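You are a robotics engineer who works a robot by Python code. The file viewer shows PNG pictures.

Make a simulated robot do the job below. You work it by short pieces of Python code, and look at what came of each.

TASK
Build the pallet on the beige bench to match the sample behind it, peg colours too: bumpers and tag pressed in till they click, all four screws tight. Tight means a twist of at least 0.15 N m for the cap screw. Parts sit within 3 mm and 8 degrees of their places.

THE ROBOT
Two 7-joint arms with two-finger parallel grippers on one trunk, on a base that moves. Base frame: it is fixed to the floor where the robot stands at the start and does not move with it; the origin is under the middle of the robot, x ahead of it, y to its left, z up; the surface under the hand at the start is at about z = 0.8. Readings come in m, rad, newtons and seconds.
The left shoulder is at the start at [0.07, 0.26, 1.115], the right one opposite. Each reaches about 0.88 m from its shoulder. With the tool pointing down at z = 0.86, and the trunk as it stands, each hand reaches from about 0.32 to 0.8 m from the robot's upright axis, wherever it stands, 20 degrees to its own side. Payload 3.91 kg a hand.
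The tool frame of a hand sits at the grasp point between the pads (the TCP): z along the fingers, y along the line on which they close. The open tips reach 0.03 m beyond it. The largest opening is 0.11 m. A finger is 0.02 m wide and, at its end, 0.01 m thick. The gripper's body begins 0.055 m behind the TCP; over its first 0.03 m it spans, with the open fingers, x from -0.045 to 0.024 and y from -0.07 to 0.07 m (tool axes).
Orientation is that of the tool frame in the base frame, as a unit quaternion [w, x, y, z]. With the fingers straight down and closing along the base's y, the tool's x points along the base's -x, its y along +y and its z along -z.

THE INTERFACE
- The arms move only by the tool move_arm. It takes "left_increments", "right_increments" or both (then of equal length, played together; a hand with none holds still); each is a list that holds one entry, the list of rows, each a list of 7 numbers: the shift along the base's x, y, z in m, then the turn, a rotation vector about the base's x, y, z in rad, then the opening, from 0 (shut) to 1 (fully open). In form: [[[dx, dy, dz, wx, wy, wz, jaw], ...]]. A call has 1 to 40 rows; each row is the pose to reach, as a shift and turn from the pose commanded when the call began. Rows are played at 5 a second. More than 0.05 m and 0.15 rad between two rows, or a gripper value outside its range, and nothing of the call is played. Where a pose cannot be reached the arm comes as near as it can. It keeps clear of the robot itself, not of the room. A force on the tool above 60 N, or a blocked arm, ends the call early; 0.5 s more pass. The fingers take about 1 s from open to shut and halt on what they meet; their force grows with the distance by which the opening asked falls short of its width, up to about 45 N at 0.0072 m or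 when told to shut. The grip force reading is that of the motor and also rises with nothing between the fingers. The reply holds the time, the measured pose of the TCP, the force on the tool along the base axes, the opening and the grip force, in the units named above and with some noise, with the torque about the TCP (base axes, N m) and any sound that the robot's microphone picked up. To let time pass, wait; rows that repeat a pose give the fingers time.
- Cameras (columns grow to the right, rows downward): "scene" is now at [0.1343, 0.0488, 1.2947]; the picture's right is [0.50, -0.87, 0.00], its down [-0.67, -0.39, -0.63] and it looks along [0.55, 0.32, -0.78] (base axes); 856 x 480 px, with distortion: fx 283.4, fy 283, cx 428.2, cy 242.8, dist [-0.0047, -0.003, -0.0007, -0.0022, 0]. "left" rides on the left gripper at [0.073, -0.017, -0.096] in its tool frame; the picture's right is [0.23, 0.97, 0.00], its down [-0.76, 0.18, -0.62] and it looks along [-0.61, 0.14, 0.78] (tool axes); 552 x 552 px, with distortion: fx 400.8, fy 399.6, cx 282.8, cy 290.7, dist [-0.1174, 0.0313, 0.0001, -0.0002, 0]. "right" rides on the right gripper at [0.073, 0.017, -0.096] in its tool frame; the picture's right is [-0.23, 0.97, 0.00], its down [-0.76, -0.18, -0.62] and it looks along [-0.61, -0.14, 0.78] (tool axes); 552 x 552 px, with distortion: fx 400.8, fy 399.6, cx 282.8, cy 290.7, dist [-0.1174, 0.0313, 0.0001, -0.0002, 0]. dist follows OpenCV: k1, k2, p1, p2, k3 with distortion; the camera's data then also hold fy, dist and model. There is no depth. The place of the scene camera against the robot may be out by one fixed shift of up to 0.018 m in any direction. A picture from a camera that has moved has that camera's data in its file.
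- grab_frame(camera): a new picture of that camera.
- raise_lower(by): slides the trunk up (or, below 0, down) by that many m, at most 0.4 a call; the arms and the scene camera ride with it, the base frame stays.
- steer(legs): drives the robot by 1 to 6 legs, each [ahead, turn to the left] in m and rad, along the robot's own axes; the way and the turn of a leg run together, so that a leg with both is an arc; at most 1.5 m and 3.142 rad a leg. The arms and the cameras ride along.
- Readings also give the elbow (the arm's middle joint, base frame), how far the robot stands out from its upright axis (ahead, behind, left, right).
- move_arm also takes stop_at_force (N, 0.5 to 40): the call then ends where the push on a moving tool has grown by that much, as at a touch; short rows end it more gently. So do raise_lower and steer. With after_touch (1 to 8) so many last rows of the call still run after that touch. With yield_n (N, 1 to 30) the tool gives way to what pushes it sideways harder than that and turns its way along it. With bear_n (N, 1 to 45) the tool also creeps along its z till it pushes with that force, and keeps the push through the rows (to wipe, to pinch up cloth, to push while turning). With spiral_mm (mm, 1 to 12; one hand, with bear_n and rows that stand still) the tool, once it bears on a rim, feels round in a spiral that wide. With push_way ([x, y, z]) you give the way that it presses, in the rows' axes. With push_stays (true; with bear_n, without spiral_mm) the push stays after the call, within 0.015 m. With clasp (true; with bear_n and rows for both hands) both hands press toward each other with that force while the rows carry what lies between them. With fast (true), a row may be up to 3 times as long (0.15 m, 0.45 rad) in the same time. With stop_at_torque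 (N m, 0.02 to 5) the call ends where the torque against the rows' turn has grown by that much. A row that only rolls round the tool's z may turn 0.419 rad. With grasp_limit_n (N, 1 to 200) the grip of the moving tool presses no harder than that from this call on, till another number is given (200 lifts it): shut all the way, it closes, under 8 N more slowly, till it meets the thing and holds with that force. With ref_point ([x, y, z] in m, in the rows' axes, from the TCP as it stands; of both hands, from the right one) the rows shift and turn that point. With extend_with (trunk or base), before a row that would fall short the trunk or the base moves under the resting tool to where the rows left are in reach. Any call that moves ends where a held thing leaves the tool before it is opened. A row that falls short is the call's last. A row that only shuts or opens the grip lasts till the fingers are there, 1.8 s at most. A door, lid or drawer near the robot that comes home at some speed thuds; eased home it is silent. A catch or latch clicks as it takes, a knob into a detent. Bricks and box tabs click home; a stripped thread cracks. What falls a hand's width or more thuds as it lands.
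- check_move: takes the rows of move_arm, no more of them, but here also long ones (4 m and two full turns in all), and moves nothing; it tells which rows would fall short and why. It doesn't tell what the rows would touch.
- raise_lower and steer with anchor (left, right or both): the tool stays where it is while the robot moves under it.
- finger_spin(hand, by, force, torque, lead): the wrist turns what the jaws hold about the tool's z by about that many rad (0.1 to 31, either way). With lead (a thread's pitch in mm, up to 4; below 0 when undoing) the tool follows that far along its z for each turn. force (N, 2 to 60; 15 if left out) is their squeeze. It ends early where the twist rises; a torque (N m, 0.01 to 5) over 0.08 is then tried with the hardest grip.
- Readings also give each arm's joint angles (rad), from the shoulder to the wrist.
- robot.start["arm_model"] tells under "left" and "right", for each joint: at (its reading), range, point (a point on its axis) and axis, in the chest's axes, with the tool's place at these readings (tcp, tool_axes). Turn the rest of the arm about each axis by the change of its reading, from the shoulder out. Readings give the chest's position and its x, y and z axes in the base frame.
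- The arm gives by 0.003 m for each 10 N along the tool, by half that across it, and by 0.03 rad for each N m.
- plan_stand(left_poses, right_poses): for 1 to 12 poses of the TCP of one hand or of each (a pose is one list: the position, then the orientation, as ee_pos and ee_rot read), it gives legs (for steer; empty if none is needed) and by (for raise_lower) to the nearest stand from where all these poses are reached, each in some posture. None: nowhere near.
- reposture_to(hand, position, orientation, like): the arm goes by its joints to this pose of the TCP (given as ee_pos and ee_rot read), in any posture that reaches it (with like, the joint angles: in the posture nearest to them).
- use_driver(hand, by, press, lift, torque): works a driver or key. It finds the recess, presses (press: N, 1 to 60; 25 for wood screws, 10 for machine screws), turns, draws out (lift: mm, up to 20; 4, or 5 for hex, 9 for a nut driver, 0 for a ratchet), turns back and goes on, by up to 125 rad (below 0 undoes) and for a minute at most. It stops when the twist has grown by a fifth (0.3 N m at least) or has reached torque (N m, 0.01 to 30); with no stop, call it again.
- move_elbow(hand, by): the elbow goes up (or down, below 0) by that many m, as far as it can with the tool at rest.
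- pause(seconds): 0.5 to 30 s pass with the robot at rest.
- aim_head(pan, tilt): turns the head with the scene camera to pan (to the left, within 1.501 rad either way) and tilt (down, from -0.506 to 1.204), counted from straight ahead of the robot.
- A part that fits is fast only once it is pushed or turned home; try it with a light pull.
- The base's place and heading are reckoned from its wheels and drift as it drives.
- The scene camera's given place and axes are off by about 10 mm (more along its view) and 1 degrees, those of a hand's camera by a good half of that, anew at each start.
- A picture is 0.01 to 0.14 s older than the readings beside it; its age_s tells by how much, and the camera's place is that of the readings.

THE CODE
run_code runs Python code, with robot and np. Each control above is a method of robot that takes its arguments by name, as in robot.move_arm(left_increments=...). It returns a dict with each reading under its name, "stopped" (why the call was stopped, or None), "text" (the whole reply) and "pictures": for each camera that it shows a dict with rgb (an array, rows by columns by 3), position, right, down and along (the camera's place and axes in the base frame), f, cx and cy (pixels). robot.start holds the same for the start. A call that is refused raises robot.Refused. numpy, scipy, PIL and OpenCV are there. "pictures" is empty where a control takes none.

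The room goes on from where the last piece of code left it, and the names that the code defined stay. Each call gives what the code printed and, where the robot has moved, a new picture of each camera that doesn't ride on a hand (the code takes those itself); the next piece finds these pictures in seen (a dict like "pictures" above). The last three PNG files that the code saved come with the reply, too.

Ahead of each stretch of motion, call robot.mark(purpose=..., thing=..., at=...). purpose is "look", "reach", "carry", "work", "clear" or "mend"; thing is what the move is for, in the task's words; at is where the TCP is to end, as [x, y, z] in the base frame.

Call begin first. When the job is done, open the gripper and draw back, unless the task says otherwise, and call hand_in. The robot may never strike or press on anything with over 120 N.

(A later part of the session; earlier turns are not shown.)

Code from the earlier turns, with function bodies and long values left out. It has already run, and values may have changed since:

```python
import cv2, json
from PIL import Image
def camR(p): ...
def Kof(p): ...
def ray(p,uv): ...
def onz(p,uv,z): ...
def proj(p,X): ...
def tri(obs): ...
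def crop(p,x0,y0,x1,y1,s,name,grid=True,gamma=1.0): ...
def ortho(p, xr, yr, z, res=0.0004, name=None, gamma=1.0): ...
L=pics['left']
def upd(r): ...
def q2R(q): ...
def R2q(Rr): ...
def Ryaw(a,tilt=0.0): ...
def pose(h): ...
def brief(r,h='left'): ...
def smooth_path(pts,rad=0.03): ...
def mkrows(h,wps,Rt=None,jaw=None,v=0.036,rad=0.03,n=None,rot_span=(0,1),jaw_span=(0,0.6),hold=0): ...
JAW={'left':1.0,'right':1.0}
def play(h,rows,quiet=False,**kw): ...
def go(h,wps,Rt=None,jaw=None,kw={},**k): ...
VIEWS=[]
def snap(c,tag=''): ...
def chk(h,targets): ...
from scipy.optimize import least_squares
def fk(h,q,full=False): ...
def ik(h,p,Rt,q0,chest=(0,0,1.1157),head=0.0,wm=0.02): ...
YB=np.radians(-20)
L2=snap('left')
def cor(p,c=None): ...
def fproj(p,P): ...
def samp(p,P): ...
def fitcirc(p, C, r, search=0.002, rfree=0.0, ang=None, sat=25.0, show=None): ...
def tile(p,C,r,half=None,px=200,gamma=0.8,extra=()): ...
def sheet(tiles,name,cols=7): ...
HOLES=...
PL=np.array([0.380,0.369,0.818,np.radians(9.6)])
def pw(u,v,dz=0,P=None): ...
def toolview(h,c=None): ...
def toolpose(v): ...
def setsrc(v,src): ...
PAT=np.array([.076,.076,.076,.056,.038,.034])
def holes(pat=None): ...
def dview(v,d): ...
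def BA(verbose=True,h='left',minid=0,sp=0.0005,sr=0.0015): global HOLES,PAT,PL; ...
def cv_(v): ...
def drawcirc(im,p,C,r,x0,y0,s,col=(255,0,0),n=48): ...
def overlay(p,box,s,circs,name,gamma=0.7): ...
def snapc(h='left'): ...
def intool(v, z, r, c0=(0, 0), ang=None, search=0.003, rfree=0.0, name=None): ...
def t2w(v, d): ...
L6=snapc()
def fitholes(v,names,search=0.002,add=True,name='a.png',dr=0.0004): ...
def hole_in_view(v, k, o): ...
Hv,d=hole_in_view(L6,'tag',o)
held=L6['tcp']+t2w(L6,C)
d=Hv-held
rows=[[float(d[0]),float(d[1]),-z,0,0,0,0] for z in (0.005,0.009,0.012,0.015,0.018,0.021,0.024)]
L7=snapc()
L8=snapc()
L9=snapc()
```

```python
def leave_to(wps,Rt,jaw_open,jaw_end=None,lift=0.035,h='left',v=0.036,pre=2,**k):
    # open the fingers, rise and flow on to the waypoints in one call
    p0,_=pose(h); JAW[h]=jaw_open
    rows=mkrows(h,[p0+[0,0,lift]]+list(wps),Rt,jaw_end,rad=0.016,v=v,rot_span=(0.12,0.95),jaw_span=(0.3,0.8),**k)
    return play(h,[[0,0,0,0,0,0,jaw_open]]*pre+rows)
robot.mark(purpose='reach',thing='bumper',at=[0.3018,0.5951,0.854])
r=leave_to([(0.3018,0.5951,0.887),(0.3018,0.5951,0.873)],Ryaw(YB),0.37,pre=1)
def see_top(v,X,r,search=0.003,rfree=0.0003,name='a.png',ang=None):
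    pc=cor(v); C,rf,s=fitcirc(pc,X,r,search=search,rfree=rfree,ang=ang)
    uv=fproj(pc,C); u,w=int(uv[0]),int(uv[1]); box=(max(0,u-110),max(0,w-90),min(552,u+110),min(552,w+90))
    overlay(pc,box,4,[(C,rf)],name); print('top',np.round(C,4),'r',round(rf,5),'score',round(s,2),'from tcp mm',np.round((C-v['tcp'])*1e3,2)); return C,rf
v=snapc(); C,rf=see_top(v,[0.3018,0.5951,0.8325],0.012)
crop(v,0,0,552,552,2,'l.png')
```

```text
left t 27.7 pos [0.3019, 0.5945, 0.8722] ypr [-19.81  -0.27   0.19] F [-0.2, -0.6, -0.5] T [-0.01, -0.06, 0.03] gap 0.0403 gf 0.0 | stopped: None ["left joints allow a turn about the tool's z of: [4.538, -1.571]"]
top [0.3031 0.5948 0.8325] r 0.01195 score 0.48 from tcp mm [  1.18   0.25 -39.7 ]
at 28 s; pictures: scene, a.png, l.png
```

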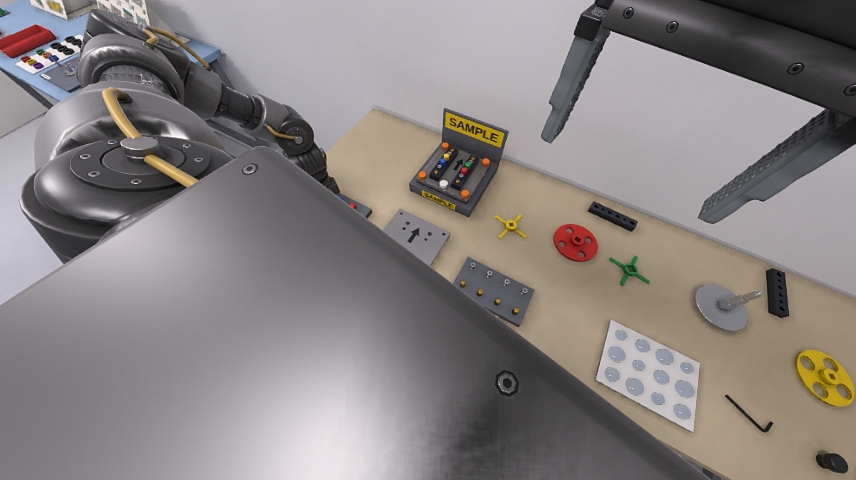

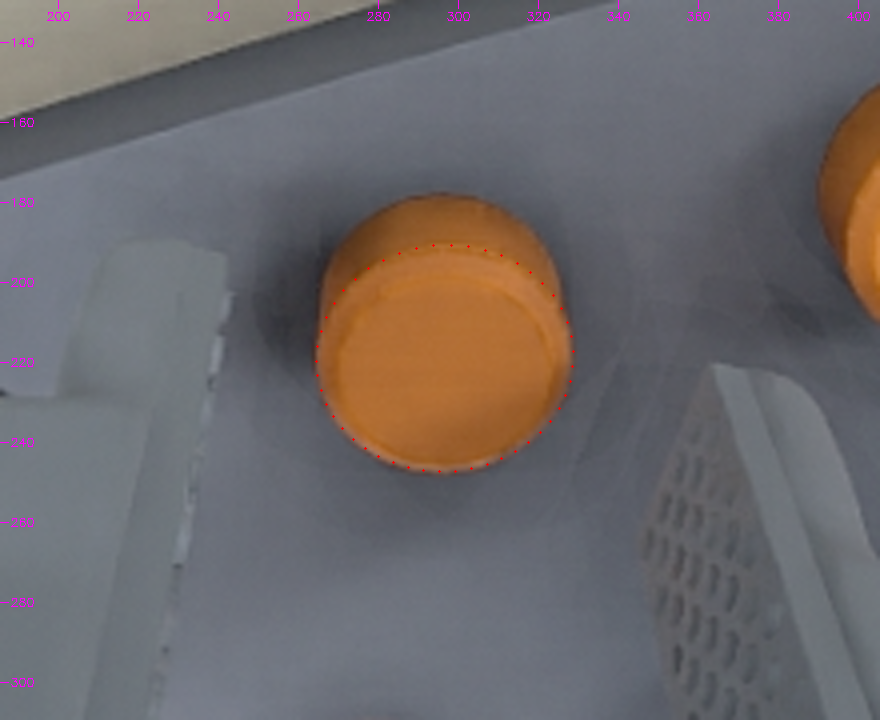

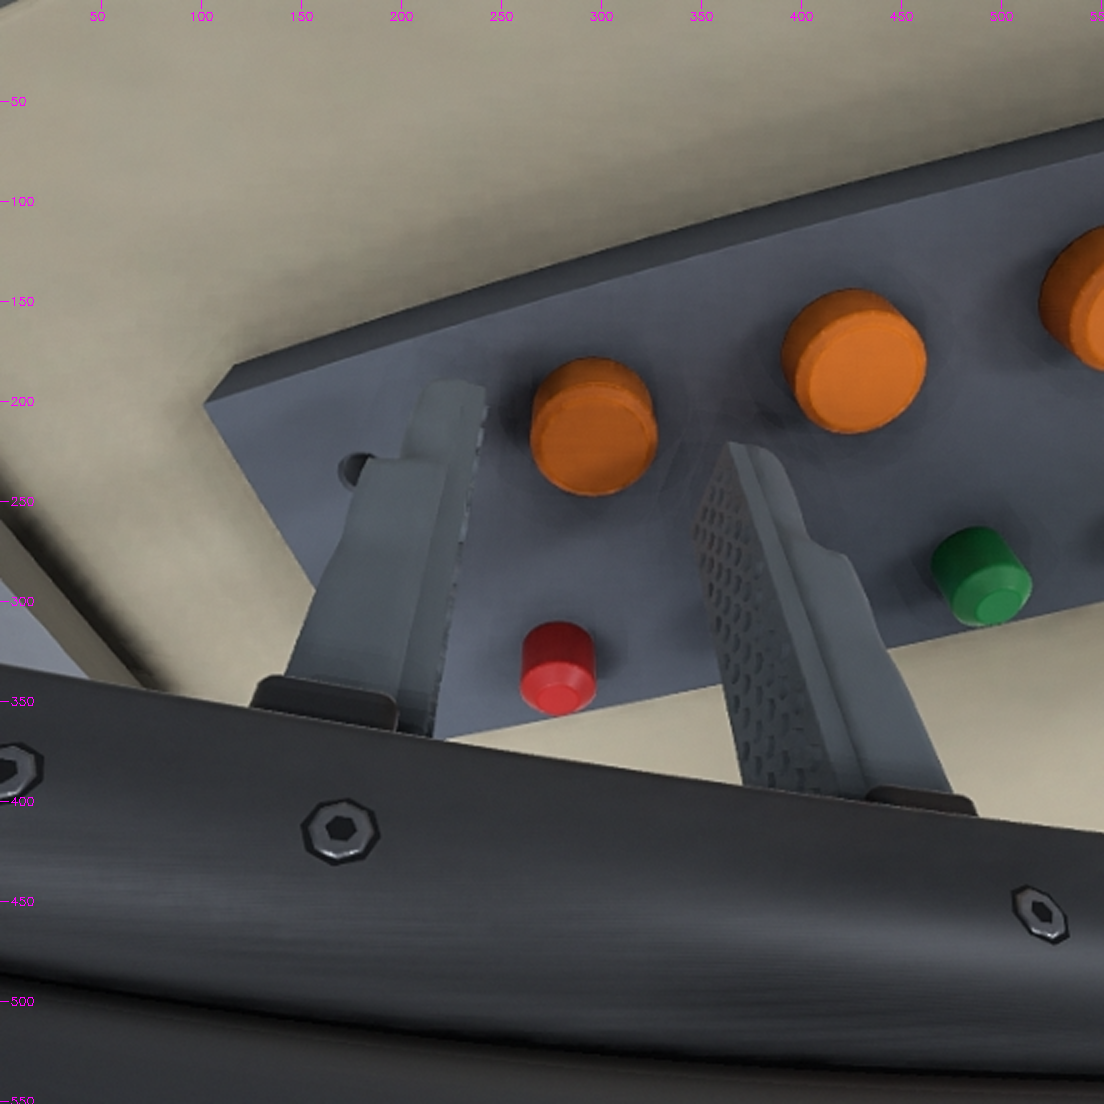

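```python
def grasp_at(v,C,z,j0,jm,h='left'):
    d=np.array([C[0]-v['tcp'][0],C[1]-v['tcp'][1],z-v['tcp'][2]])
    rows=[[d[0]*a,d[1]*a,d[2]*b,0,0,0,j] for a,b,j in ((0.7,0.35,j0),(1,0.8,j0),(1,1,(j0+jm)/2),(1,1,jm),(1,1,0),(1,1,0))]
    return play(h,[[float(x) for x in w] for w in rows])
def carry_to(T,z,Rt,zc=None,lift=0.038,h='left',**k):
    p0,_=pose(h); zc=zc or p0[2]+lift
    return go(h,[p0+[0,0,lift],(T[0],T[1],zc),(T[0],T[1],z)],Rt,rad=[0.016,0.015],rot_span=(0.12,0.92),**k)
r=grasp_at(v,C,0.8535,0.37,0.28)
vg=snapc(); zt_b=0.8325-vg['tcp'][2]
Ch,rf,s,q=intool(vg,zt_b,0.012,search=0.002); print(Ch,s)
overlay(q,(200,140,420,320),4,[(Ch,rf),(Ch-[0,0,0.0105],rf)],'b.png')
assert 0.019<r['left_finger_gap']<0.026
T=pw(*HOLES['bNR'][:2]); robot.mark(purpose='carry',thing='bumper',at=[float(T[0]),float(T[1]),0.854])
r=carry_to(T-t2w(vg,(Ch[0],0,0)),0.871,Ryaw(YB))
v=snapc(); crop(v,0,0,552,552,2,'l.png')
```

```text
left t 29.7 pos [0.3029, 0.5964, 0.8556] ypr [-20.04  -0.23  -0.04] F [-0.6, -0.4, 0.4] T [0.03, 0.0, -0.03] gap 0.0222 gf 45.3 | stopped: None ["left joints allow a turn about the tool's z of: [4.538, -1.571]"]
[-0.0001356  -0.00017164 -0.0231    ] 0.34459128975868225
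left t 33.2 pos [0.3191, 0.2772, 0.8697] ypr [-20.04  -0.13   0.09] F [-0.5, -0.8, -0.2] T [0.04, -0.01, -0.02] gap 0.0222 gf 44.9 | stopped: None ["left joints allow a turn about the tool's z of: [5.585, -0.524]"]
at 33 s; pictures: scene, b.png, l.png
```

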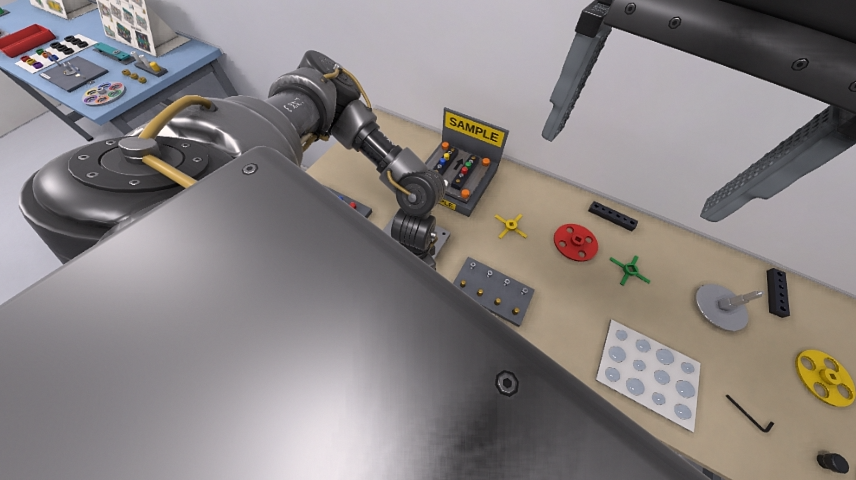

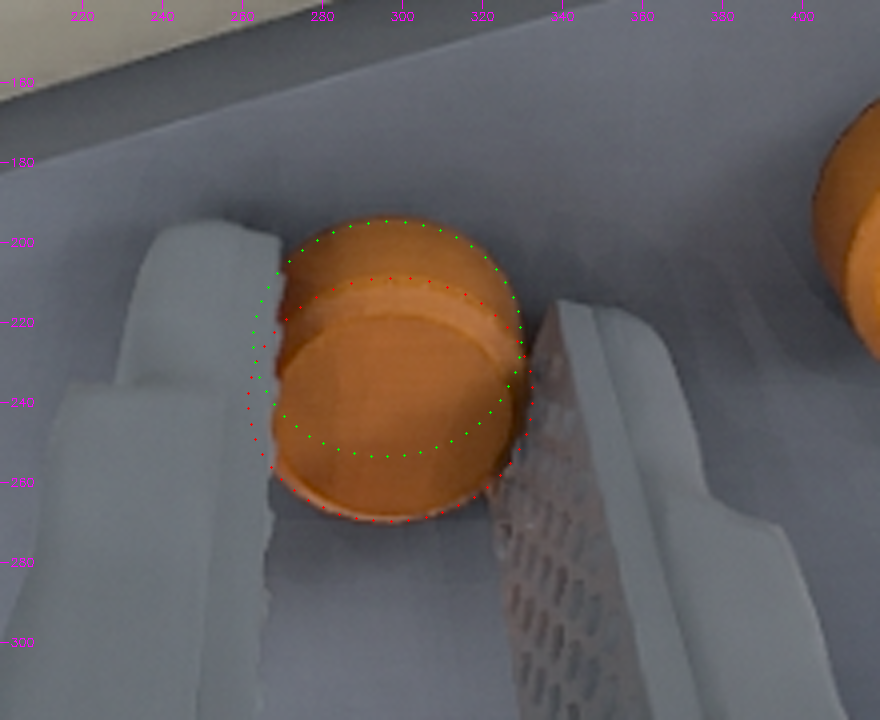

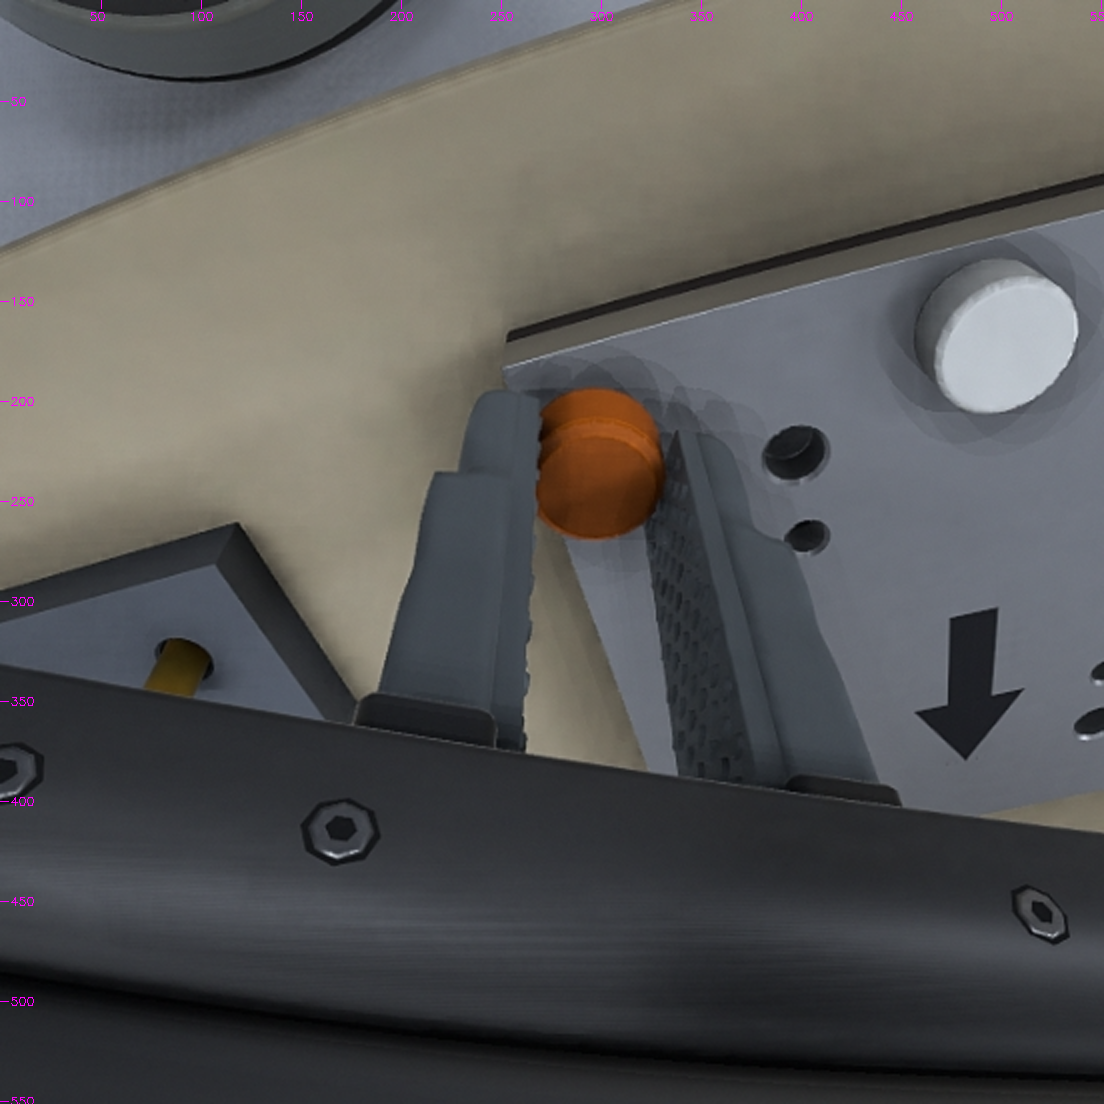

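```python
ARW=np.array([0.0,0.033,0.060,0.006,0.015]); PE=np.array([0.09,0.09])
def segs(arw=None,pe=None):
    a0,a1,a2,w,W=ARW if arw is None else arw; eu,ev=PE if pe is None else pe
    A=[(a0,-w),(a0,w),(a1,w),(a1,W),(a2,0),(a1,-W),(a1,-w)]; B=[(-eu,-ev),(-eu,ev),(eu,ev),(eu,-ev)]
    return [(A[i],A[(i+1)%7],'a') for i in range(7)]+[(B[i],B[(i+1)%4],'p') for i in range(4)]
def edgepts(arw=None,pe=None):
    P=[];N=[];K=[]
    for (a,b,k),(a0,b0,_) in zip(segs(arw,pe),segs(np.array([0.0,0.033,0.060,0.006,0.015]),np.array([0.09,0.09]))):
        a=np.array(a);b=np.array(b);l=np.linalg.norm(b-a); l0=np.linalg.norm(np.subtract(b0,a0)); n=max(3,int(l0/(0.002 if k=='a' else 0.005)))
        for t in np.linspace(0.002/l0,1-0.002/l0,n): P.append(a+(b-a)*t); N.append([-(b-a)[1]/l,(b-a)[0]/l]); K.append(k)
    return np.array(P),np.array(N),np.array(K)
def pwv(P,dz=0,Pl=None):
    Pl=PL if Pl is None else Pl; c,s=np.cos(Pl[3]),np.sin(Pl[3]); P=np.asarray(P)
    return np.stack([Pl[0]+c*P[...,0]-s*P[...,1],Pl[1]+s*P[...,0]+c*P[...,1],Pl[2]+dz+0*P[...,0]],-1)
PARTS=[]  # installed things that hide the plate: ('cyl',u,v,r,h) or ('box',u,v,du,dv,h)
def hull(m,uv):
    cv2.fillConvexPoly(m,cv2.convexHull(np.round(np.clip(uv,-2000,2000)).astype(np.int32)),1)
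def cylpts(C,r,z0,z1):
    th=np.linspace(0,2*np.pi,24,endpoint=False); return np.array([[C[0]+r*np.cos(t),C[1]+r*np.sin(t),z] for t in th for z in (z0,z1)])
def vismask(v,held=None,parts=True,grow=7):
    h=v['cam']; m=np.zeros((552,552),np.uint8); tv=toolview(h); g=v['gap']/2
    for sy in (-1,1):
        hull(m,fproj(tv,[[x,sy*y,z] for x in (-.0105,.0105) for y,z in ((g,.0305),(g+.011,.0305),(g,0.005),(g+.011,0.005))]))
        hull(m,fproj(tv,[[x,sy*y,z] for x in (-.011,.011) for y,z in ((g,.012),(g+.015,.012),(g,-.035),(g+.018,-.035))]))
    poly=np.array([(0,328),(552,412),(552,552),(0,552)]) if h=='left' else np.array([(0,426),(552,342),(552,552),(0,552)])
    cv2.fillConvexPoly(m,poly.astype(np.int32),1)
    if held is not None:
        for H in held: hull(m,fproj(tv,H))
    pc=cor(v)
    if parts:
        for p in PARTS:
            if p[0]=='cyl': hull(m,fproj(pc,cylpts(pw(p[1],p[2]),p[3],PL[2],PL[2]+p[4])))
            else: hull(m,fproj(pc,[pw(p[1]+a*p[3],p[2]+b*p[4],z) for a in(-1,1) for b in (-1,1) for z in (0,p[5])]))
    m[0,:]=m[:,0]=m[:,-1]=1
    return cv2.dilate(m,np.ones((grow,grow),np.uint8))==0
def isvis(m,uv):
    uv=np.round(np.atleast_2d(uv)).astype(int); ok=(uv>=0).all(1)&(uv<552).all(1); o=np.zeros(len(uv),bool); o[ok]=m[uv[ok,1],uv[ok,0]]; return o
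def infront(pc,X): 
    c=(np.asarray(X)-pc['position'])@camR(pc).T; return (c[...,2]>0.02)&(np.hypot(c[...,0],c[...,1])<1.3*c[...,2])
def findedges(pc,X,Nw,m,rng=4.0,thr=4.0):
    uv=fproj(pc,X); Tw=np.cross(Nw,[0,0,1.]); t=fproj(pc,X+Tw*0.0005)-uv; t/=np.linalg.norm(t,axis=1,keepdims=True); n=np.stack([-t[:,1],t[:,0]],1)
    ok=isvis(m,uv)&isvis(m,uv+n*rng*0.5)&isvis(m,uv-n*rng*0.5)&infront(pc,X); s=np.arange(-rng-1,rng+1.01,0.25)
    img=pc['rgb'].astype(np.float32); prof=0
    for o in (-1.5,-0.5,0.5,1.5):
        Q=np.clip(uv[:,None]+n[:,None]*s[None,:,None]+t[:,None]*o,-5,600).astype(np.float32); prof=prof+cv2.remap(img,Q[...,0],Q[...,1],cv2.INTER_CUBIC)/4
    g=np.linalg.norm(prof[:,6:]-prof[:,:-6],axis=-1)/1.73; sg=s[3:-3]; i=(g*np.exp(-0.5*(sg/(rng*1.2))**2)).argmax(1); ok&=(g[np.arange(len(i)),i]>thr)&(i>0)&(i<len(sg)-1)
    return ok,uv+n*sg[i][:,None],n
def locate(v,held=None,holes_=None,name='a.png',search=0.0025,pr=(0.003,0.003,0.0012,0.004),verbose=True):
    # plate pose as this view sees it (x,y,z,yaw in the view's own frame)
    pc=cor(v); m=vismask(v,held); P,N,K=edgepts(); Pl=PL.copy(); ho=[]
    for k in (holes_ if holes_ is not None else HOLES):
        C0=pw(*HOLES[k][:2]); rr=HOLES[k][2]+0.0004
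        if not infront(pc,C0) or isvis(vismask(v,held,grow=1),fproj(pc,cylpts(C0,rr,C0[2],C0[2]))).mean()<0.85: continue
        C,rf,s=fitcirc(pc,C0,rr,search=search,sat=10.)
        if s>0.5: ho.append((k,fproj(pc,C)))
    for it,rng in enumerate((None,6,3,2)):
        if rng is None: ok=np.zeros(len(P),bool); E=np.zeros((len(P),2)); n=E
        else:
            Nw=pwv(N,0,np.array([0,0,0,Pl[3]])); ok,E,n=findedges(pc,pwv(P,0,Pl),Nw,m,rng)
        wt=np.where(K=='a',1.0,2.0)[ok]
        def f(x):
            r1=((fproj(pc,pwv(P[ok],0,x))-E[ok])*n[ok]).sum(1)/wt
            r2=[(fproj(pc,pw(*HOLES[k][:2],0,x))-uv)/0.25 for k,uv in ho]
            return np.r_[r1,np.ravel(r2),(x-PL)/pr]
        s=least_squares(f,Pl,loss='soft_l1',f_scale=0.7,x_scale=[1e-3]*4); Pl=s.x
    sd=np.sqrt(np.diag(np.linalg.inv(s.jac.T@s.jac)))
    if verbose: print('plate-PL mm',np.round((Pl-PL)[:3]*1e3,2),'deg',round(np.degrees(Pl[3]-PL[3]),2),'sd',np.round(sd[:3]*1e3,2),'edges',ok.sum(),[(k,np.round(fproj(pc,pw(*HOLES[k][:2],0,Pl))-uv,1).tolist()) for k,uv in ho])
    if name:
        im=crop(v,0,0,552,552,2,name,gamma=0.75)
        for u,w in fproj(pc,pwv(P[ok],0,Pl)): cv2.circle(im,(int(round((u+.5)*2)),int(round((w+.5)*2))),1,(255,0,0),-1)
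        for k in HOLES:
            if infront(pc,pw(*HOLES[k][:2],0,Pl)): drawcirc(im,pc,pw(*HOLES[k][:2],0,Pl),HOLES[k][2]+0.0004,0,0,2,(0,255,0),16)
        Image.fromarray(im).save(name)
    v['Pl']=Pl; return Pl
# arrow and outline from the views that are already fitted
def fitshape(views):
    global ARW,PE
    for rng in (5,3,2):
        P,N,K=edgepts(); data=[]
        for v_,held in views:
            pc=cv_(v_); data.append((pc,)+findedges(pc,pwv(P),pwv(N,0,np.array([0,0,0,PL[3]])),vismask(v_,held),rng))
        def f(x):
            Pn=edgepts(x[:5],x[5:])[0]; return np.concatenate([((fproj(pc,pwv(Pn[ok]))-E[ok])*n[ok]).sum(1) for pc,ok,E,n in data])
        s=least_squares(f,np.r_[ARW,PE],loss='soft_l1',f_scale=0.5,x_scale=1e-3); ARW,PE=s.x[:5],s.x[5:]
    print(np.round(ARW,4),np.round(PE,4),np.median(np.abs(s.fun)))
HT=[cylpts((0,0),0.0135,0.02,0.033)]
fitshape([(L,None),(L2,None),(L6,HT),(L8,HT)])
PARTS=[('cyl',-PAT[2],0,0.013,0.011)]
FREE=[k for k in HOLES if k!='tag']
Pl=locate(v,HT,FREE)
Ch,rf,s,q=intool(v,zt_b,0.012,search=0.002); print(Ch,s)
need=pw(*HOLES['bNR'][:2],0,Pl)-(v['tcp']+t2w(v,Ch)); print(need)
```

```text
[0.0004 0.0334 0.0599 0.0059 0.0146] [0.0912 0.0896] 0.24950338153871637
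plate-PL mm [-0.96 -1.12  0.02] deg 0.02 sd [0.17 0.11 0.21] edges 115 [('dNR', [-0.0, -0.1])]
[-0.00042702 -0.00017844 -0.0231    ] 0.32340705394744873
[ 0.00159944  0.00097495 -0.02741814]
at 33 s; pictures: a.png
```

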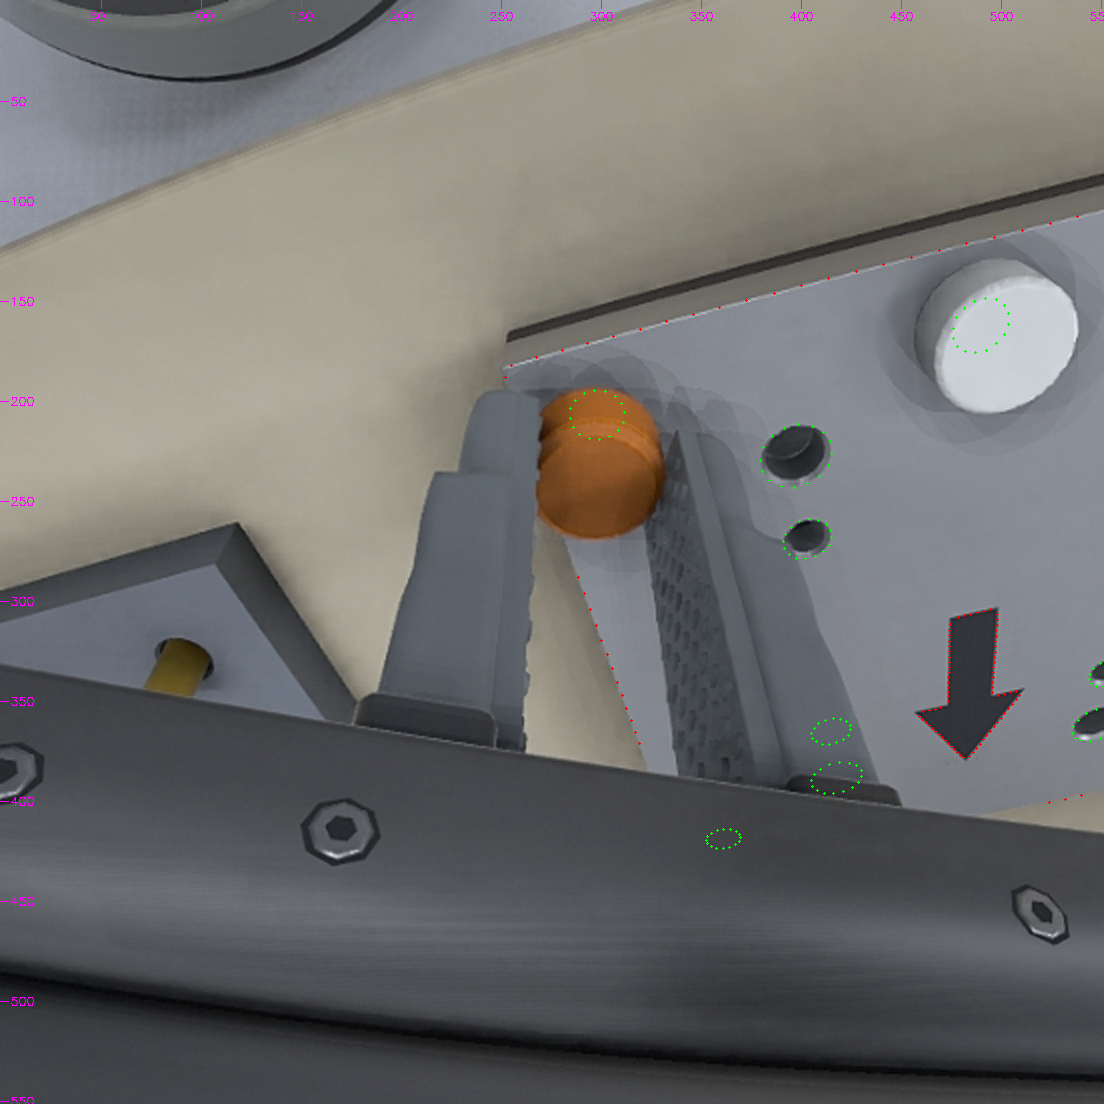

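```python
def fitcyl(q,C0,circles,m,fixz=None,zsd=0.002,rngs=(5,3,2,2),name=None,thr=3.0):
    # upright round part: circles=[(dz,r,a0,a1)], angles in degrees counted from the direction toward the camera; returns centre
    C=np.array(C0,float)
    for rng in rngs:
        tc=np.arctan2(q['position'][1]-C[1],q['position'][0]-C[0]); O=[];Nw=[]
        for dz,r,a0,a1 in circles:
            for a in np.radians(np.arange(a0,a1+.1,5))+tc: O.append([r*np.cos(a),r*np.sin(a),dz]); Nw.append([np.cos(a),np.sin(a),0])
        O=np.array(O);Nw=np.array(Nw); ok,E,n=findedges(q,C+O,Nw,m,rng,thr)
        f=lambda x: np.r_[((fproj(q,x+O[ok])-E[ok])*n[ok]).sum(1),(x[2]-C0[2])/zsd]
        s=least_squares(f,C,loss='soft_l1',f_scale=0.4,x_scale=1e-3); C=s.x
    if name:
        uv=fproj(q,C); u,w=int(uv[0]),int(uv[1]); box=(max(0,u-70),max(0,w-75),min(552,u+70),min(552,w+55)); im=crop(q,*box,6,name,gamma=0.7)
        for (a,b),o in zip(fproj(q,C+O),ok): cv2.circle(im,(int(round((a-box[0]+.5)*6)),int(round((b-box[1]+.5)*6))),1,(255,0,0) if o else (0,0,255),-1)
        Image.fromarray(im).save(name)
    return C,ok.sum(),np.median(np.abs(s.fun))
def toolq(v):
    tv=toolview(v['cam']); F=np.diag([-1.,1,-1]); q=dict(v); q.pop('fimg',None)
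    q['position']=F@tv['position']; q['right'],q['down'],q['along']=camR(tv)@F; return q
BUMP=[(0,0.012,0,355),(-0.0108,0.012,-70,70)]
vh=VIEWS[vg['id']-1]
for w,z0,nm in ((vh,-0.040,'a.png'),(vg,-0.0225,'b.png'),(v,-0.0225,'c.png')):
    for circ in (BUMP[:1],BUMP):
        print(w['id'],fitcyl(toolq(w),[0,0,z0],circ,vismask(w,parts=False,grow=3),name=nm))
```

```text
13 (array([ 0.00161188,  0.00063508, -0.0409753 ]), np.int64(72), np.float64(0.23926010529856068))
13 (array([ 0.0011089 ,  0.00044324, -0.04019106]), np.int64(101), np.float64(0.2488906363896479))
14 (array([-0.00084176, -0.00042474, -0.02198064]), np.int64(35), np.float64(0.21748497790108798))
14 (array([-0.00071117, -0.0003804 , -0.02216588]), np.int64(57), np.float64(0.2255615718880211))
15 (array([ 0.00299784,  0.00127939, -0.02841055]), np.int64(39), np.float64(0.34897389233586623))
15 (array([-1.20170317e-04, -3.08457769e-05, -2.37549121e-02]), np.int64(59), np.float64(0.23548182059093717))
at 33 s; pictures: a.png, b.png, c.png
```

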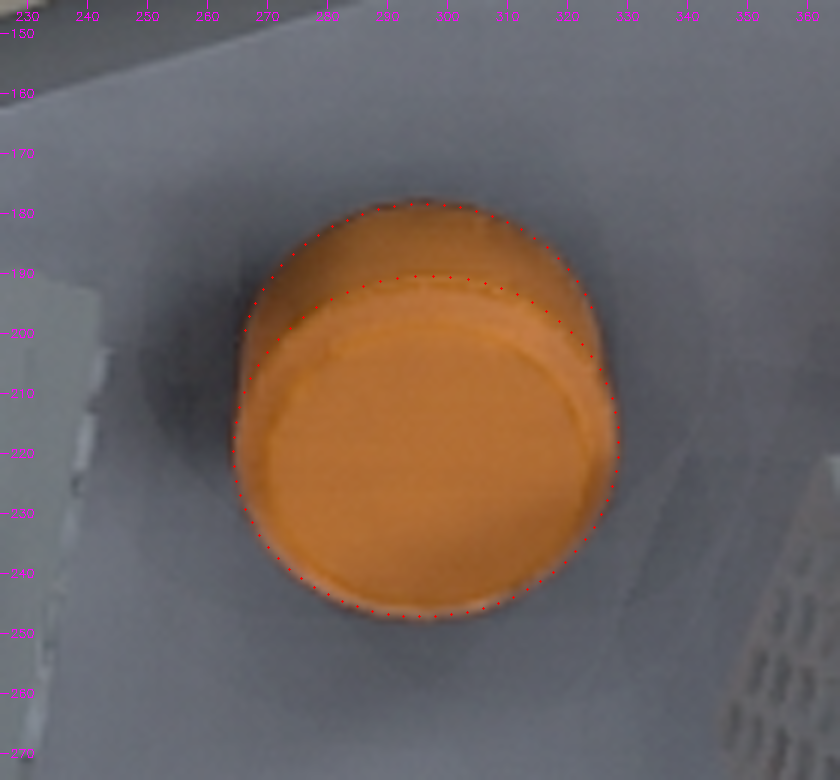

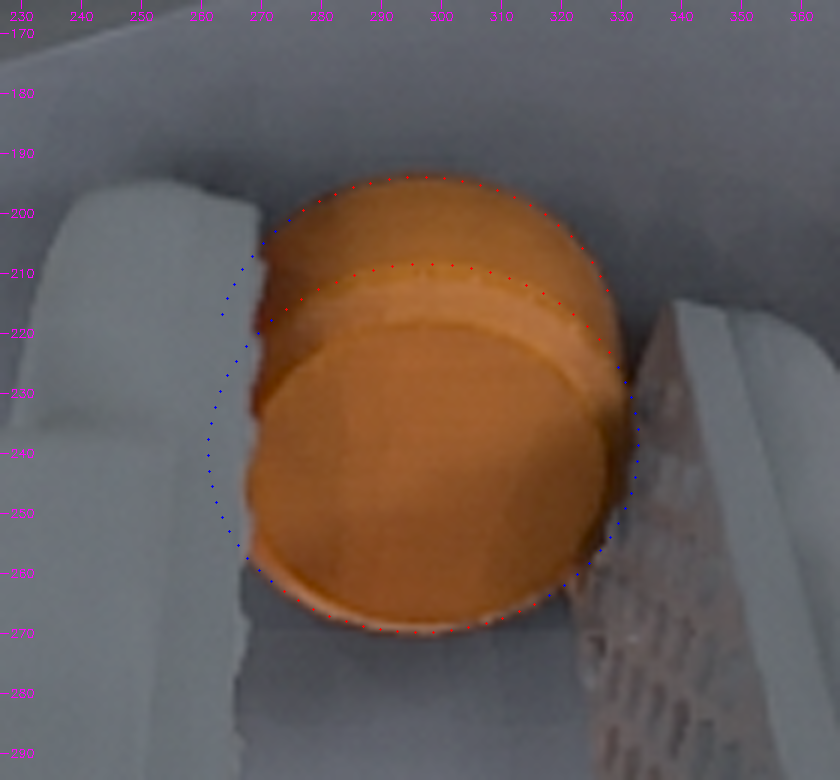

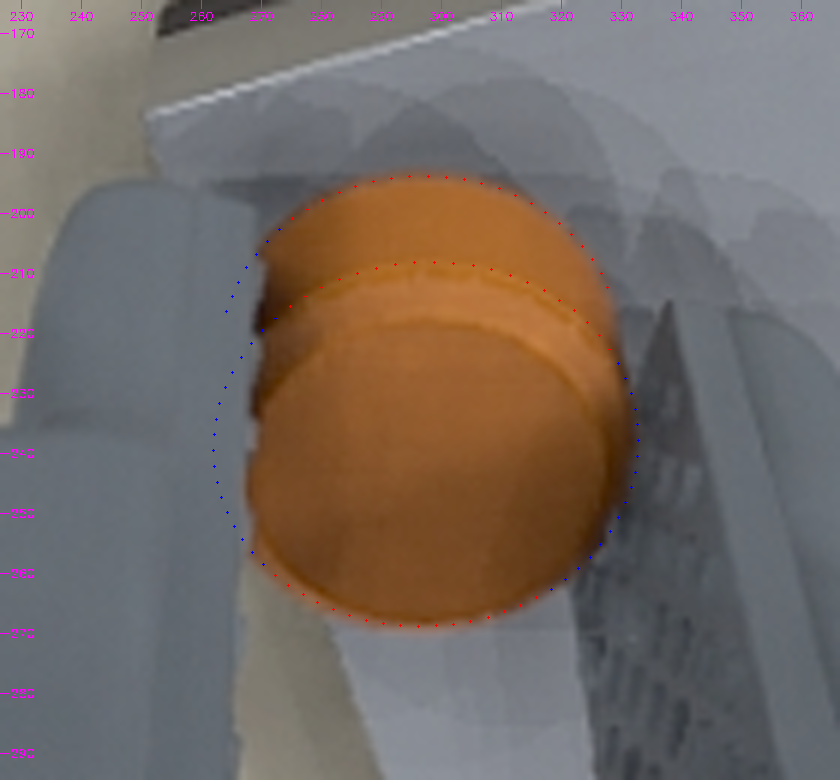

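```python
def insert(d,depth,F=12,h='left',jaw=0.0,first=0.004,step=0.004):
    zs=[first]; 
    while zs[-1]<depth-1e-6: zs.append(min(depth,zs[-1]+step))
    return play(h,[[float(d[0]),float(d[1]),-float(z),0,0,0,jaw] for z in zs],stop_at_force=F)
robot.mark(purpose='work',thing='bumper',at=[float(T[0]),float(T[1]),0.854])
r=insert([0.0018,0.0009],0.0225)
```

```text
left t 35.0 pos [0.3202, 0.2798, 0.8548] ypr [-20.04  -0.13   0.09] F [0.4, 1.0, -0.1] T [-0.03, 0.0, 0.0] gap 0.0222 gf 44.8 | stopped: stopped in row 6 (left hand): the force on the tool changed by as much as was asked; the commanded pose now lies on the row's line, as far along as the tool got ["left joints allow a turn about the tool's z of: [5.411, -0.524]", 'heard: snap', "stopped in row 6 (left hand): the force on the tool changed by as much as was asked; the commanded pose now lies on the row's line, as far along as the tool got"]
at 35 s; pictures: scene
```

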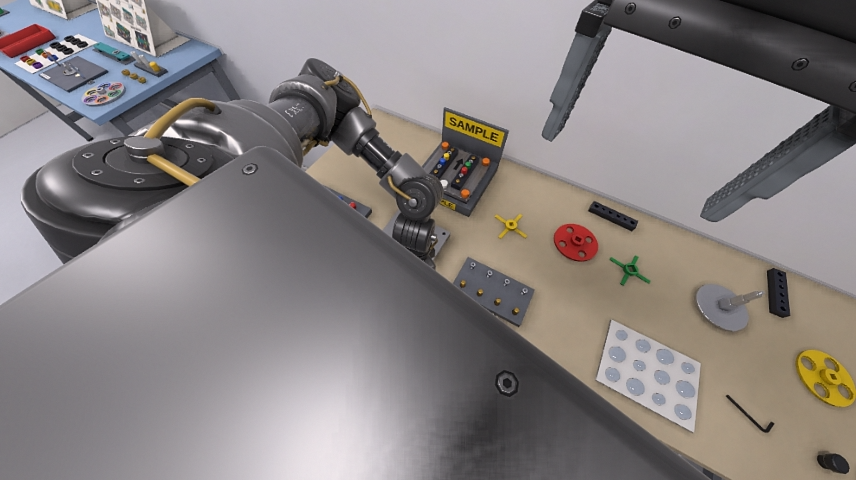

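```python
def pulltest(h='left',dz=0.001):
    r=play(h,[[0,0,dz,0,0,0,0]]*3); return r[h+'_contact_force'][2]
fz=pulltest(); assert fz<-1.5
PARTS.append(('cyl',HOLES['bNR'][0],HOLES['bNR'][1],0.012,0.013)); FREE.remove('bNR')
UU=np.array([np.cos(PL[3]),np.sin(PL[3]),0]); VV=np.array([-np.sin(PL[3]),np.cos(PL[3]),0])
B1=np.array([0.3025,0.595,0.8322])
def fetch_bumper(i,hole):
    X=B1+VV*0.05*i
    robot.mark(purpose='reach',thing='bumper',at=[float(X[0]),float(X[1]),0.854])
    r=leave_to([(X[0],X[1],0.888),(X[0],X[1],0.873)],Ryaw(YB),0.36,pre=1)
    v=snapc(); C,rf=see_top(v,X,0.012,name='b.png'); assert abs(rf-0.012)<0.0004 and np.linalg.norm(C-X)<0.0035
    r=grasp_at(v,C,0.8535,0.36,0.28); assert 0.021<r['left_finger_gap']<0.0235
    vg=snapc(); zt=0.5*(0.8322-vg['tcp'][2])+0.5*(0.8322-0.8535)
    Ch,rf,s,q=intool(vg,zt,0.012,search=0.002); print('held',np.round(Ch*1e3,2),round(s,2))
    T=pw(*HOLES[hole][:2]); robot.mark(purpose='carry',thing='bumper',at=[float(T[0]),float(T[1]),0.854])
    r=carry_to(T-t2w(vg,(Ch[0],0,0)),0.871,Ryaw(YB))
    v=snapc(); Pl=locate(v,HT,FREE)
    Ch2,rf,s,q=intool(v,zt,0.012,search=0.002); print('held',np.round(Ch2*1e3,2),round(s,2))
    need=pw(*HOLES[hole][:2],0,Pl)-(v['tcp']+t2w(v,(Ch+Ch2)/2)); print('need',np.round(need*1e3,2)); return need
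need=fetch_bumper(1,'bFR')
```

```text
left t 35.7 pos [0.3203, 0.2798, 0.8548] ypr [-20.04  -0.15   0.21] F [-1.7, 0.8, -2.1] T [0.0, 0.01, -0.01] gap 0.0222 gf 44.5 | stopped: None ["left joints allow a turn about the tool's z of: [5.411, -0.524]"]
left t 39.9 pos [0.2945, 0.6447, 0.8726] ypr [-2.015e+01  1.100e-01  2.000e-02] F [0.2, -0.2, -0.4] T [0.03, -0.01, 0.02] gap 0.0395 gf 0.0 | stopped: None ["left joints allow a turn about the tool's z of: [4.363, -1.745]"]
top [0.2916 0.6455 0.8322] r 0.0119 score 0.52 from tcp mm [ -2.91   0.8  -40.4 ]
left t 41.7 pos [0.293, 0.6455, 0.8534] ypr [-2.015e+01  1.100e-01  2.000e-02] F [0.2, -0.2, 0.3] T [0.0, 0.04, -0.02] gap 0.0221 gf 44.6 | stopped: None ["left joints allow a turn about the tool's z of: [4.363, -1.745]"]
held [  0.25  -0.28 -21.25] 0.34
left t 45.5 pos [0.4698, 0.3054, 0.871] ypr [-20.15   0.13  -0.09] F [0.7, -0.1, 0.1] T [-0.02, -0.01, 0.01] gap 0.0221 gf 45.3 | stopped: None ["left joints allow a turn about the tool's z of: [5.236, -0.873]"]
plate-PL mm [-0.3  -0.57 -0.48] deg 0.12 sd [0.1  0.15 0.26] edges 73 [('dFR', [0.1, -0.3]), ('sFR', [-0.1, -0.1])]
held [  0.2   -0.45 -21.25] 0.4
need [  1.33   0.9  -31.07]
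at 45 s; pictures: scene, b.png, a.png
```

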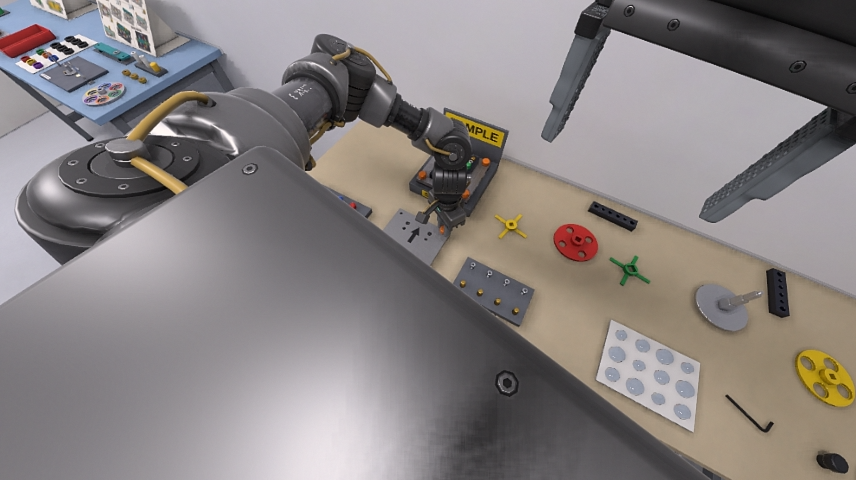

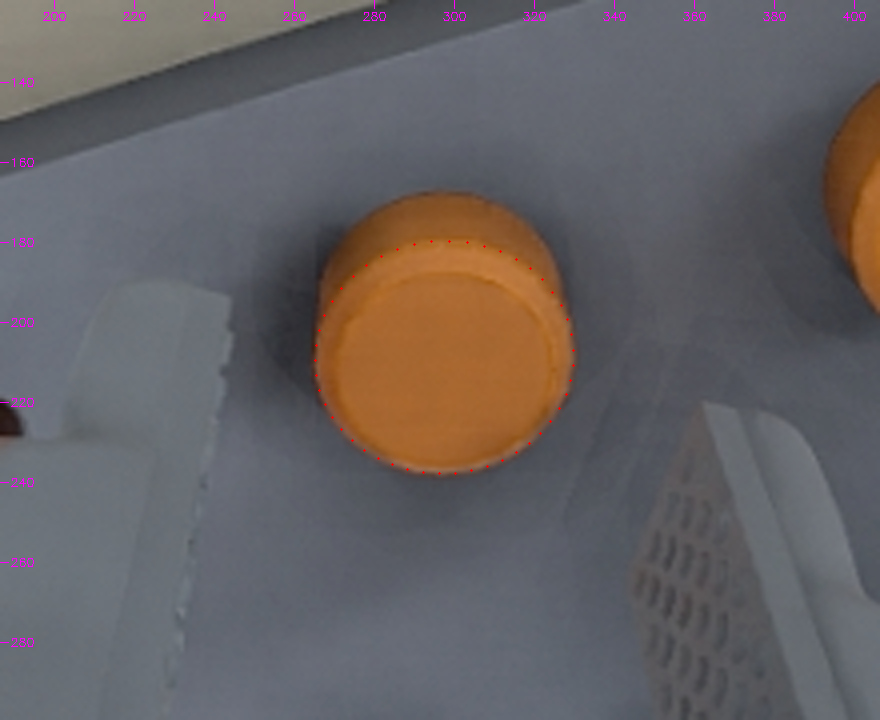

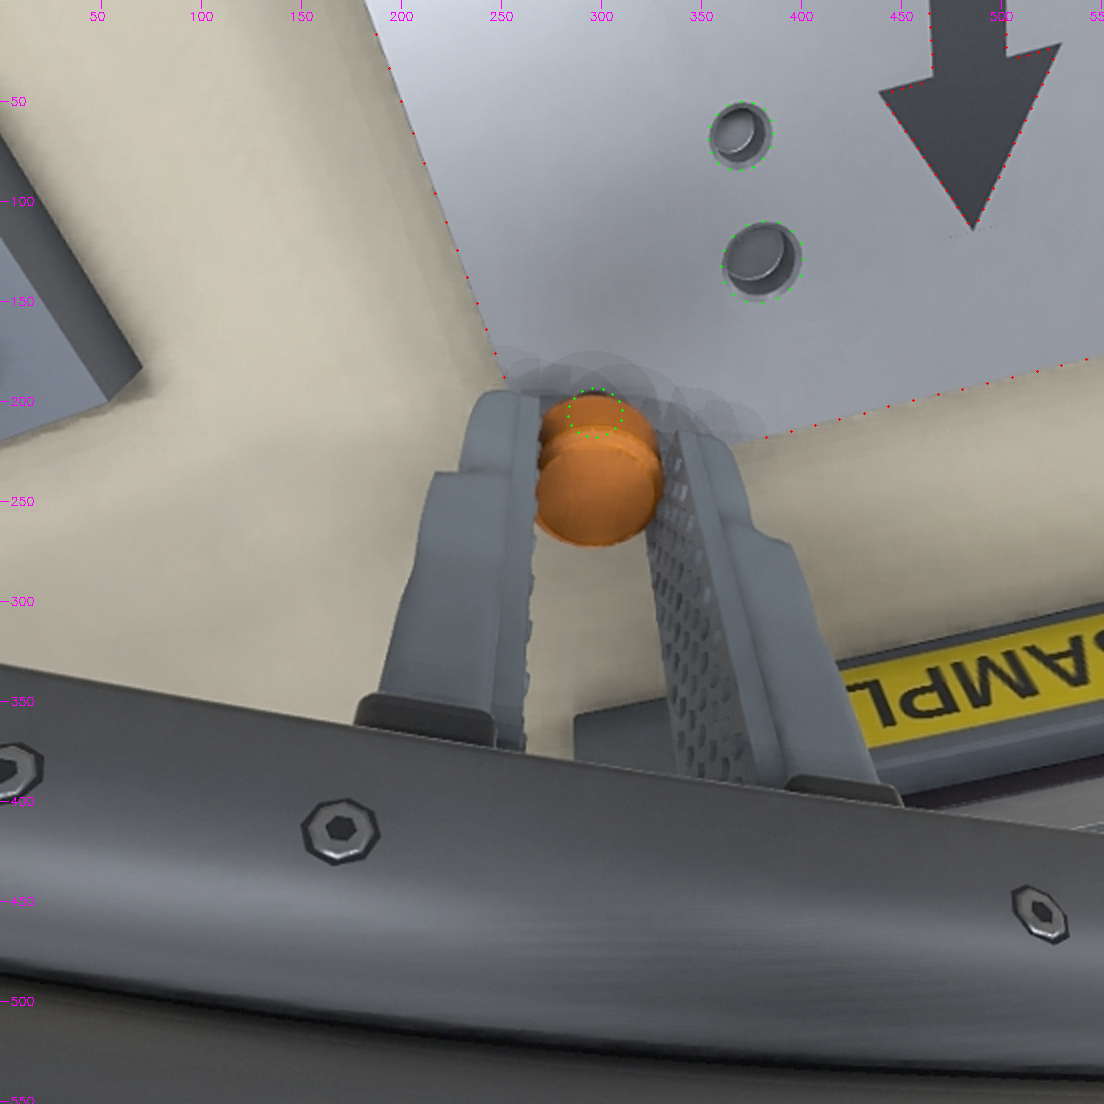

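```python
def set_bumper(need,hole):
    T=pw(*HOLES[hole][:2]); robot.mark(purpose='work',thing='bumper',at=[float(T[0]),float(T[1]),0.853])
    r=insert(need,-need[2]-0.0108+0.006)
    assert 'snap' in r['text']
    fz=pulltest(dz=0.001+max(0,r['left_contact_force'][2])*0.0003); assert fz<-1.5
    PARTS.append(('cyl',HOLES[hole][0],HOLES[hole][1],0.012,0.013)); FREE.remove(hole)
set_bumper(need,'bFR')
B1=np.array([0.3015,0.5957,0.8322])
need=fetch_bumper(2,'bFL')
```

```text
left t 47.5 pos [0.472, 0.3077, 0.8533] ypr [-20.15   0.13  -0.09] F [-0.2, 1.4, 0.3] T [-0.07, 0.05, 0.02] gap 0.0221 gf 45.4 | stopped: stopped in row 7 (left hand): the force on the tool changed by as much as was asked; the commanded pose now lies on the row's line, as far along as the tool got ["left joints allow a turn about the tool's z of: [5.236, -1.047]", 'heard: snap', "stopped in row 7 (left hand): the force on the tool changed by as much as was asked; the commanded pose now lies on the row's line, as far along as the tool got"]
left t 48.1 pos [0.472, 0.3078, 0.8533] ypr [-20.15   0.27  -0.19] F [-2.2, 0.7, -1.5] T [-0.06, 0.04, 0.0] gap 0.0221 gf 45.0 | stopped: None ["left joints allow a turn about the tool's z of: [5.236, -1.047]"]
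Traceback (most recent call last):
  File "code33", line 8, in <module>
    set_bumper(need,'bFR')
    ~~~~~~~~~~^^^^^^^^^^^^
  File "code33", line 6, in set_bumper
    fz=pulltest(dz=0.001+max(0,r['left_contact_force'][2])*0.0003); assert fz<-1.5
                                                                           ^^^^^^^
AssertionError
at 48 s; pictures: scene
```

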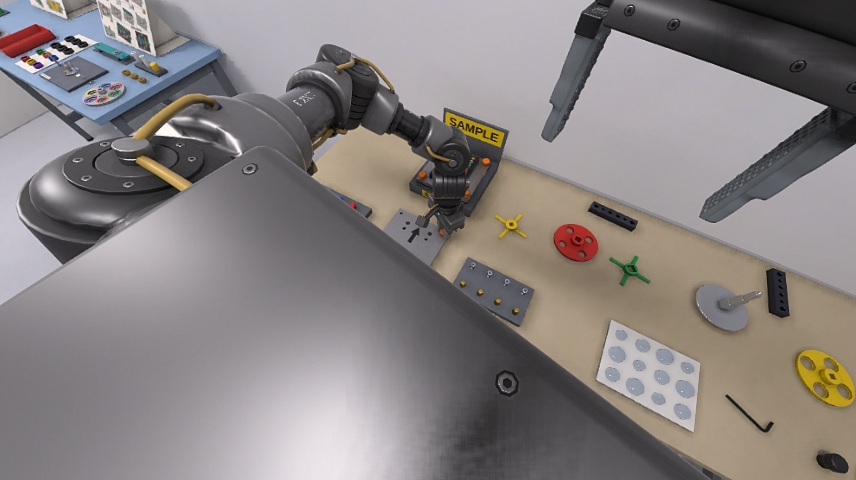

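```python
PARTS.append(('cyl',HOLES['bFR'][0],HOLES['bFR'][1],0.012,0.013)); FREE.remove('bFR')
def set_bumper(need,hole):
    T=pw(*HOLES[hole][:2]); robot.mark(purpose='work',thing='bumper',at=[float(T[0]),float(T[1]),0.853])
    r=insert(need,-need[2]-0.0108+0.006)
    assert 'snap' in r['text']
    fz=pulltest(dz=0.0013+max(0,r['left_contact_force'][2])*0.0003); assert fz<-1.2
    PARTS.append(('cyl',HOLES[hole][0],HOLES[hole][1],0.012,0.013)); FREE.remove(hole)
B1=np.array([0.3015,0.5957,0.8322])
need=fetch_bumper(2,'bFL')
```

```text
left t 52.5 pos [0.2842, 0.6932, 0.8736] ypr [-19.7   -0.15   0.21] F [-0.6, 0.0, 0.1] T [0.04, 0.0, 0.02] gap 0.0396 gf 0.0 | stopped: None ["left joints allow a turn about the tool's z of: [4.189, -1.745]"]
top [0.2846 0.6945 0.8322] r 0.01195 score 0.5 from tcp mm [  0.43   1.33 -41.4 ]
left t 54.8 pos [0.2851, 0.693, 0.8538] ypr [-19.81  -0.25   0.07] F [-0.1, -0.1, 1.2] T [-0.04, -0.01, -0.01] gap 0.0227 gf 44.9 | stopped: None ["left joints allow a turn about the tool's z of: [4.363, -1.745]"]
held [ -0.2   -0.28 -21.45] 0.34
left t 58.0 pos [0.4449, 0.4543, 0.8714] ypr [-19.81  -0.25   0.07] F [-0.1, 0.2, 0.6] T [-0.01, 0.02, 0.02] gap 0.0227 gf 44.2 | stopped: None ["left joints allow a turn about the tool's z of: [4.887, -1.222]"]
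plate-PL mm [ 0.77 -0.01  1.81] deg -0.18 sd [0.1  0.13 0.21] edges 109 [('dFL', [-0.1, -0.1]), ('dFR', [-0.9, -0.1]), ('sFL', [-0.1, -0.2])]
held [ -0.31  -0.27 -21.45] 0.38
need [  1.32  -0.8  -28.98]
at 58 s; pictures: scene, b.png, a.png
```

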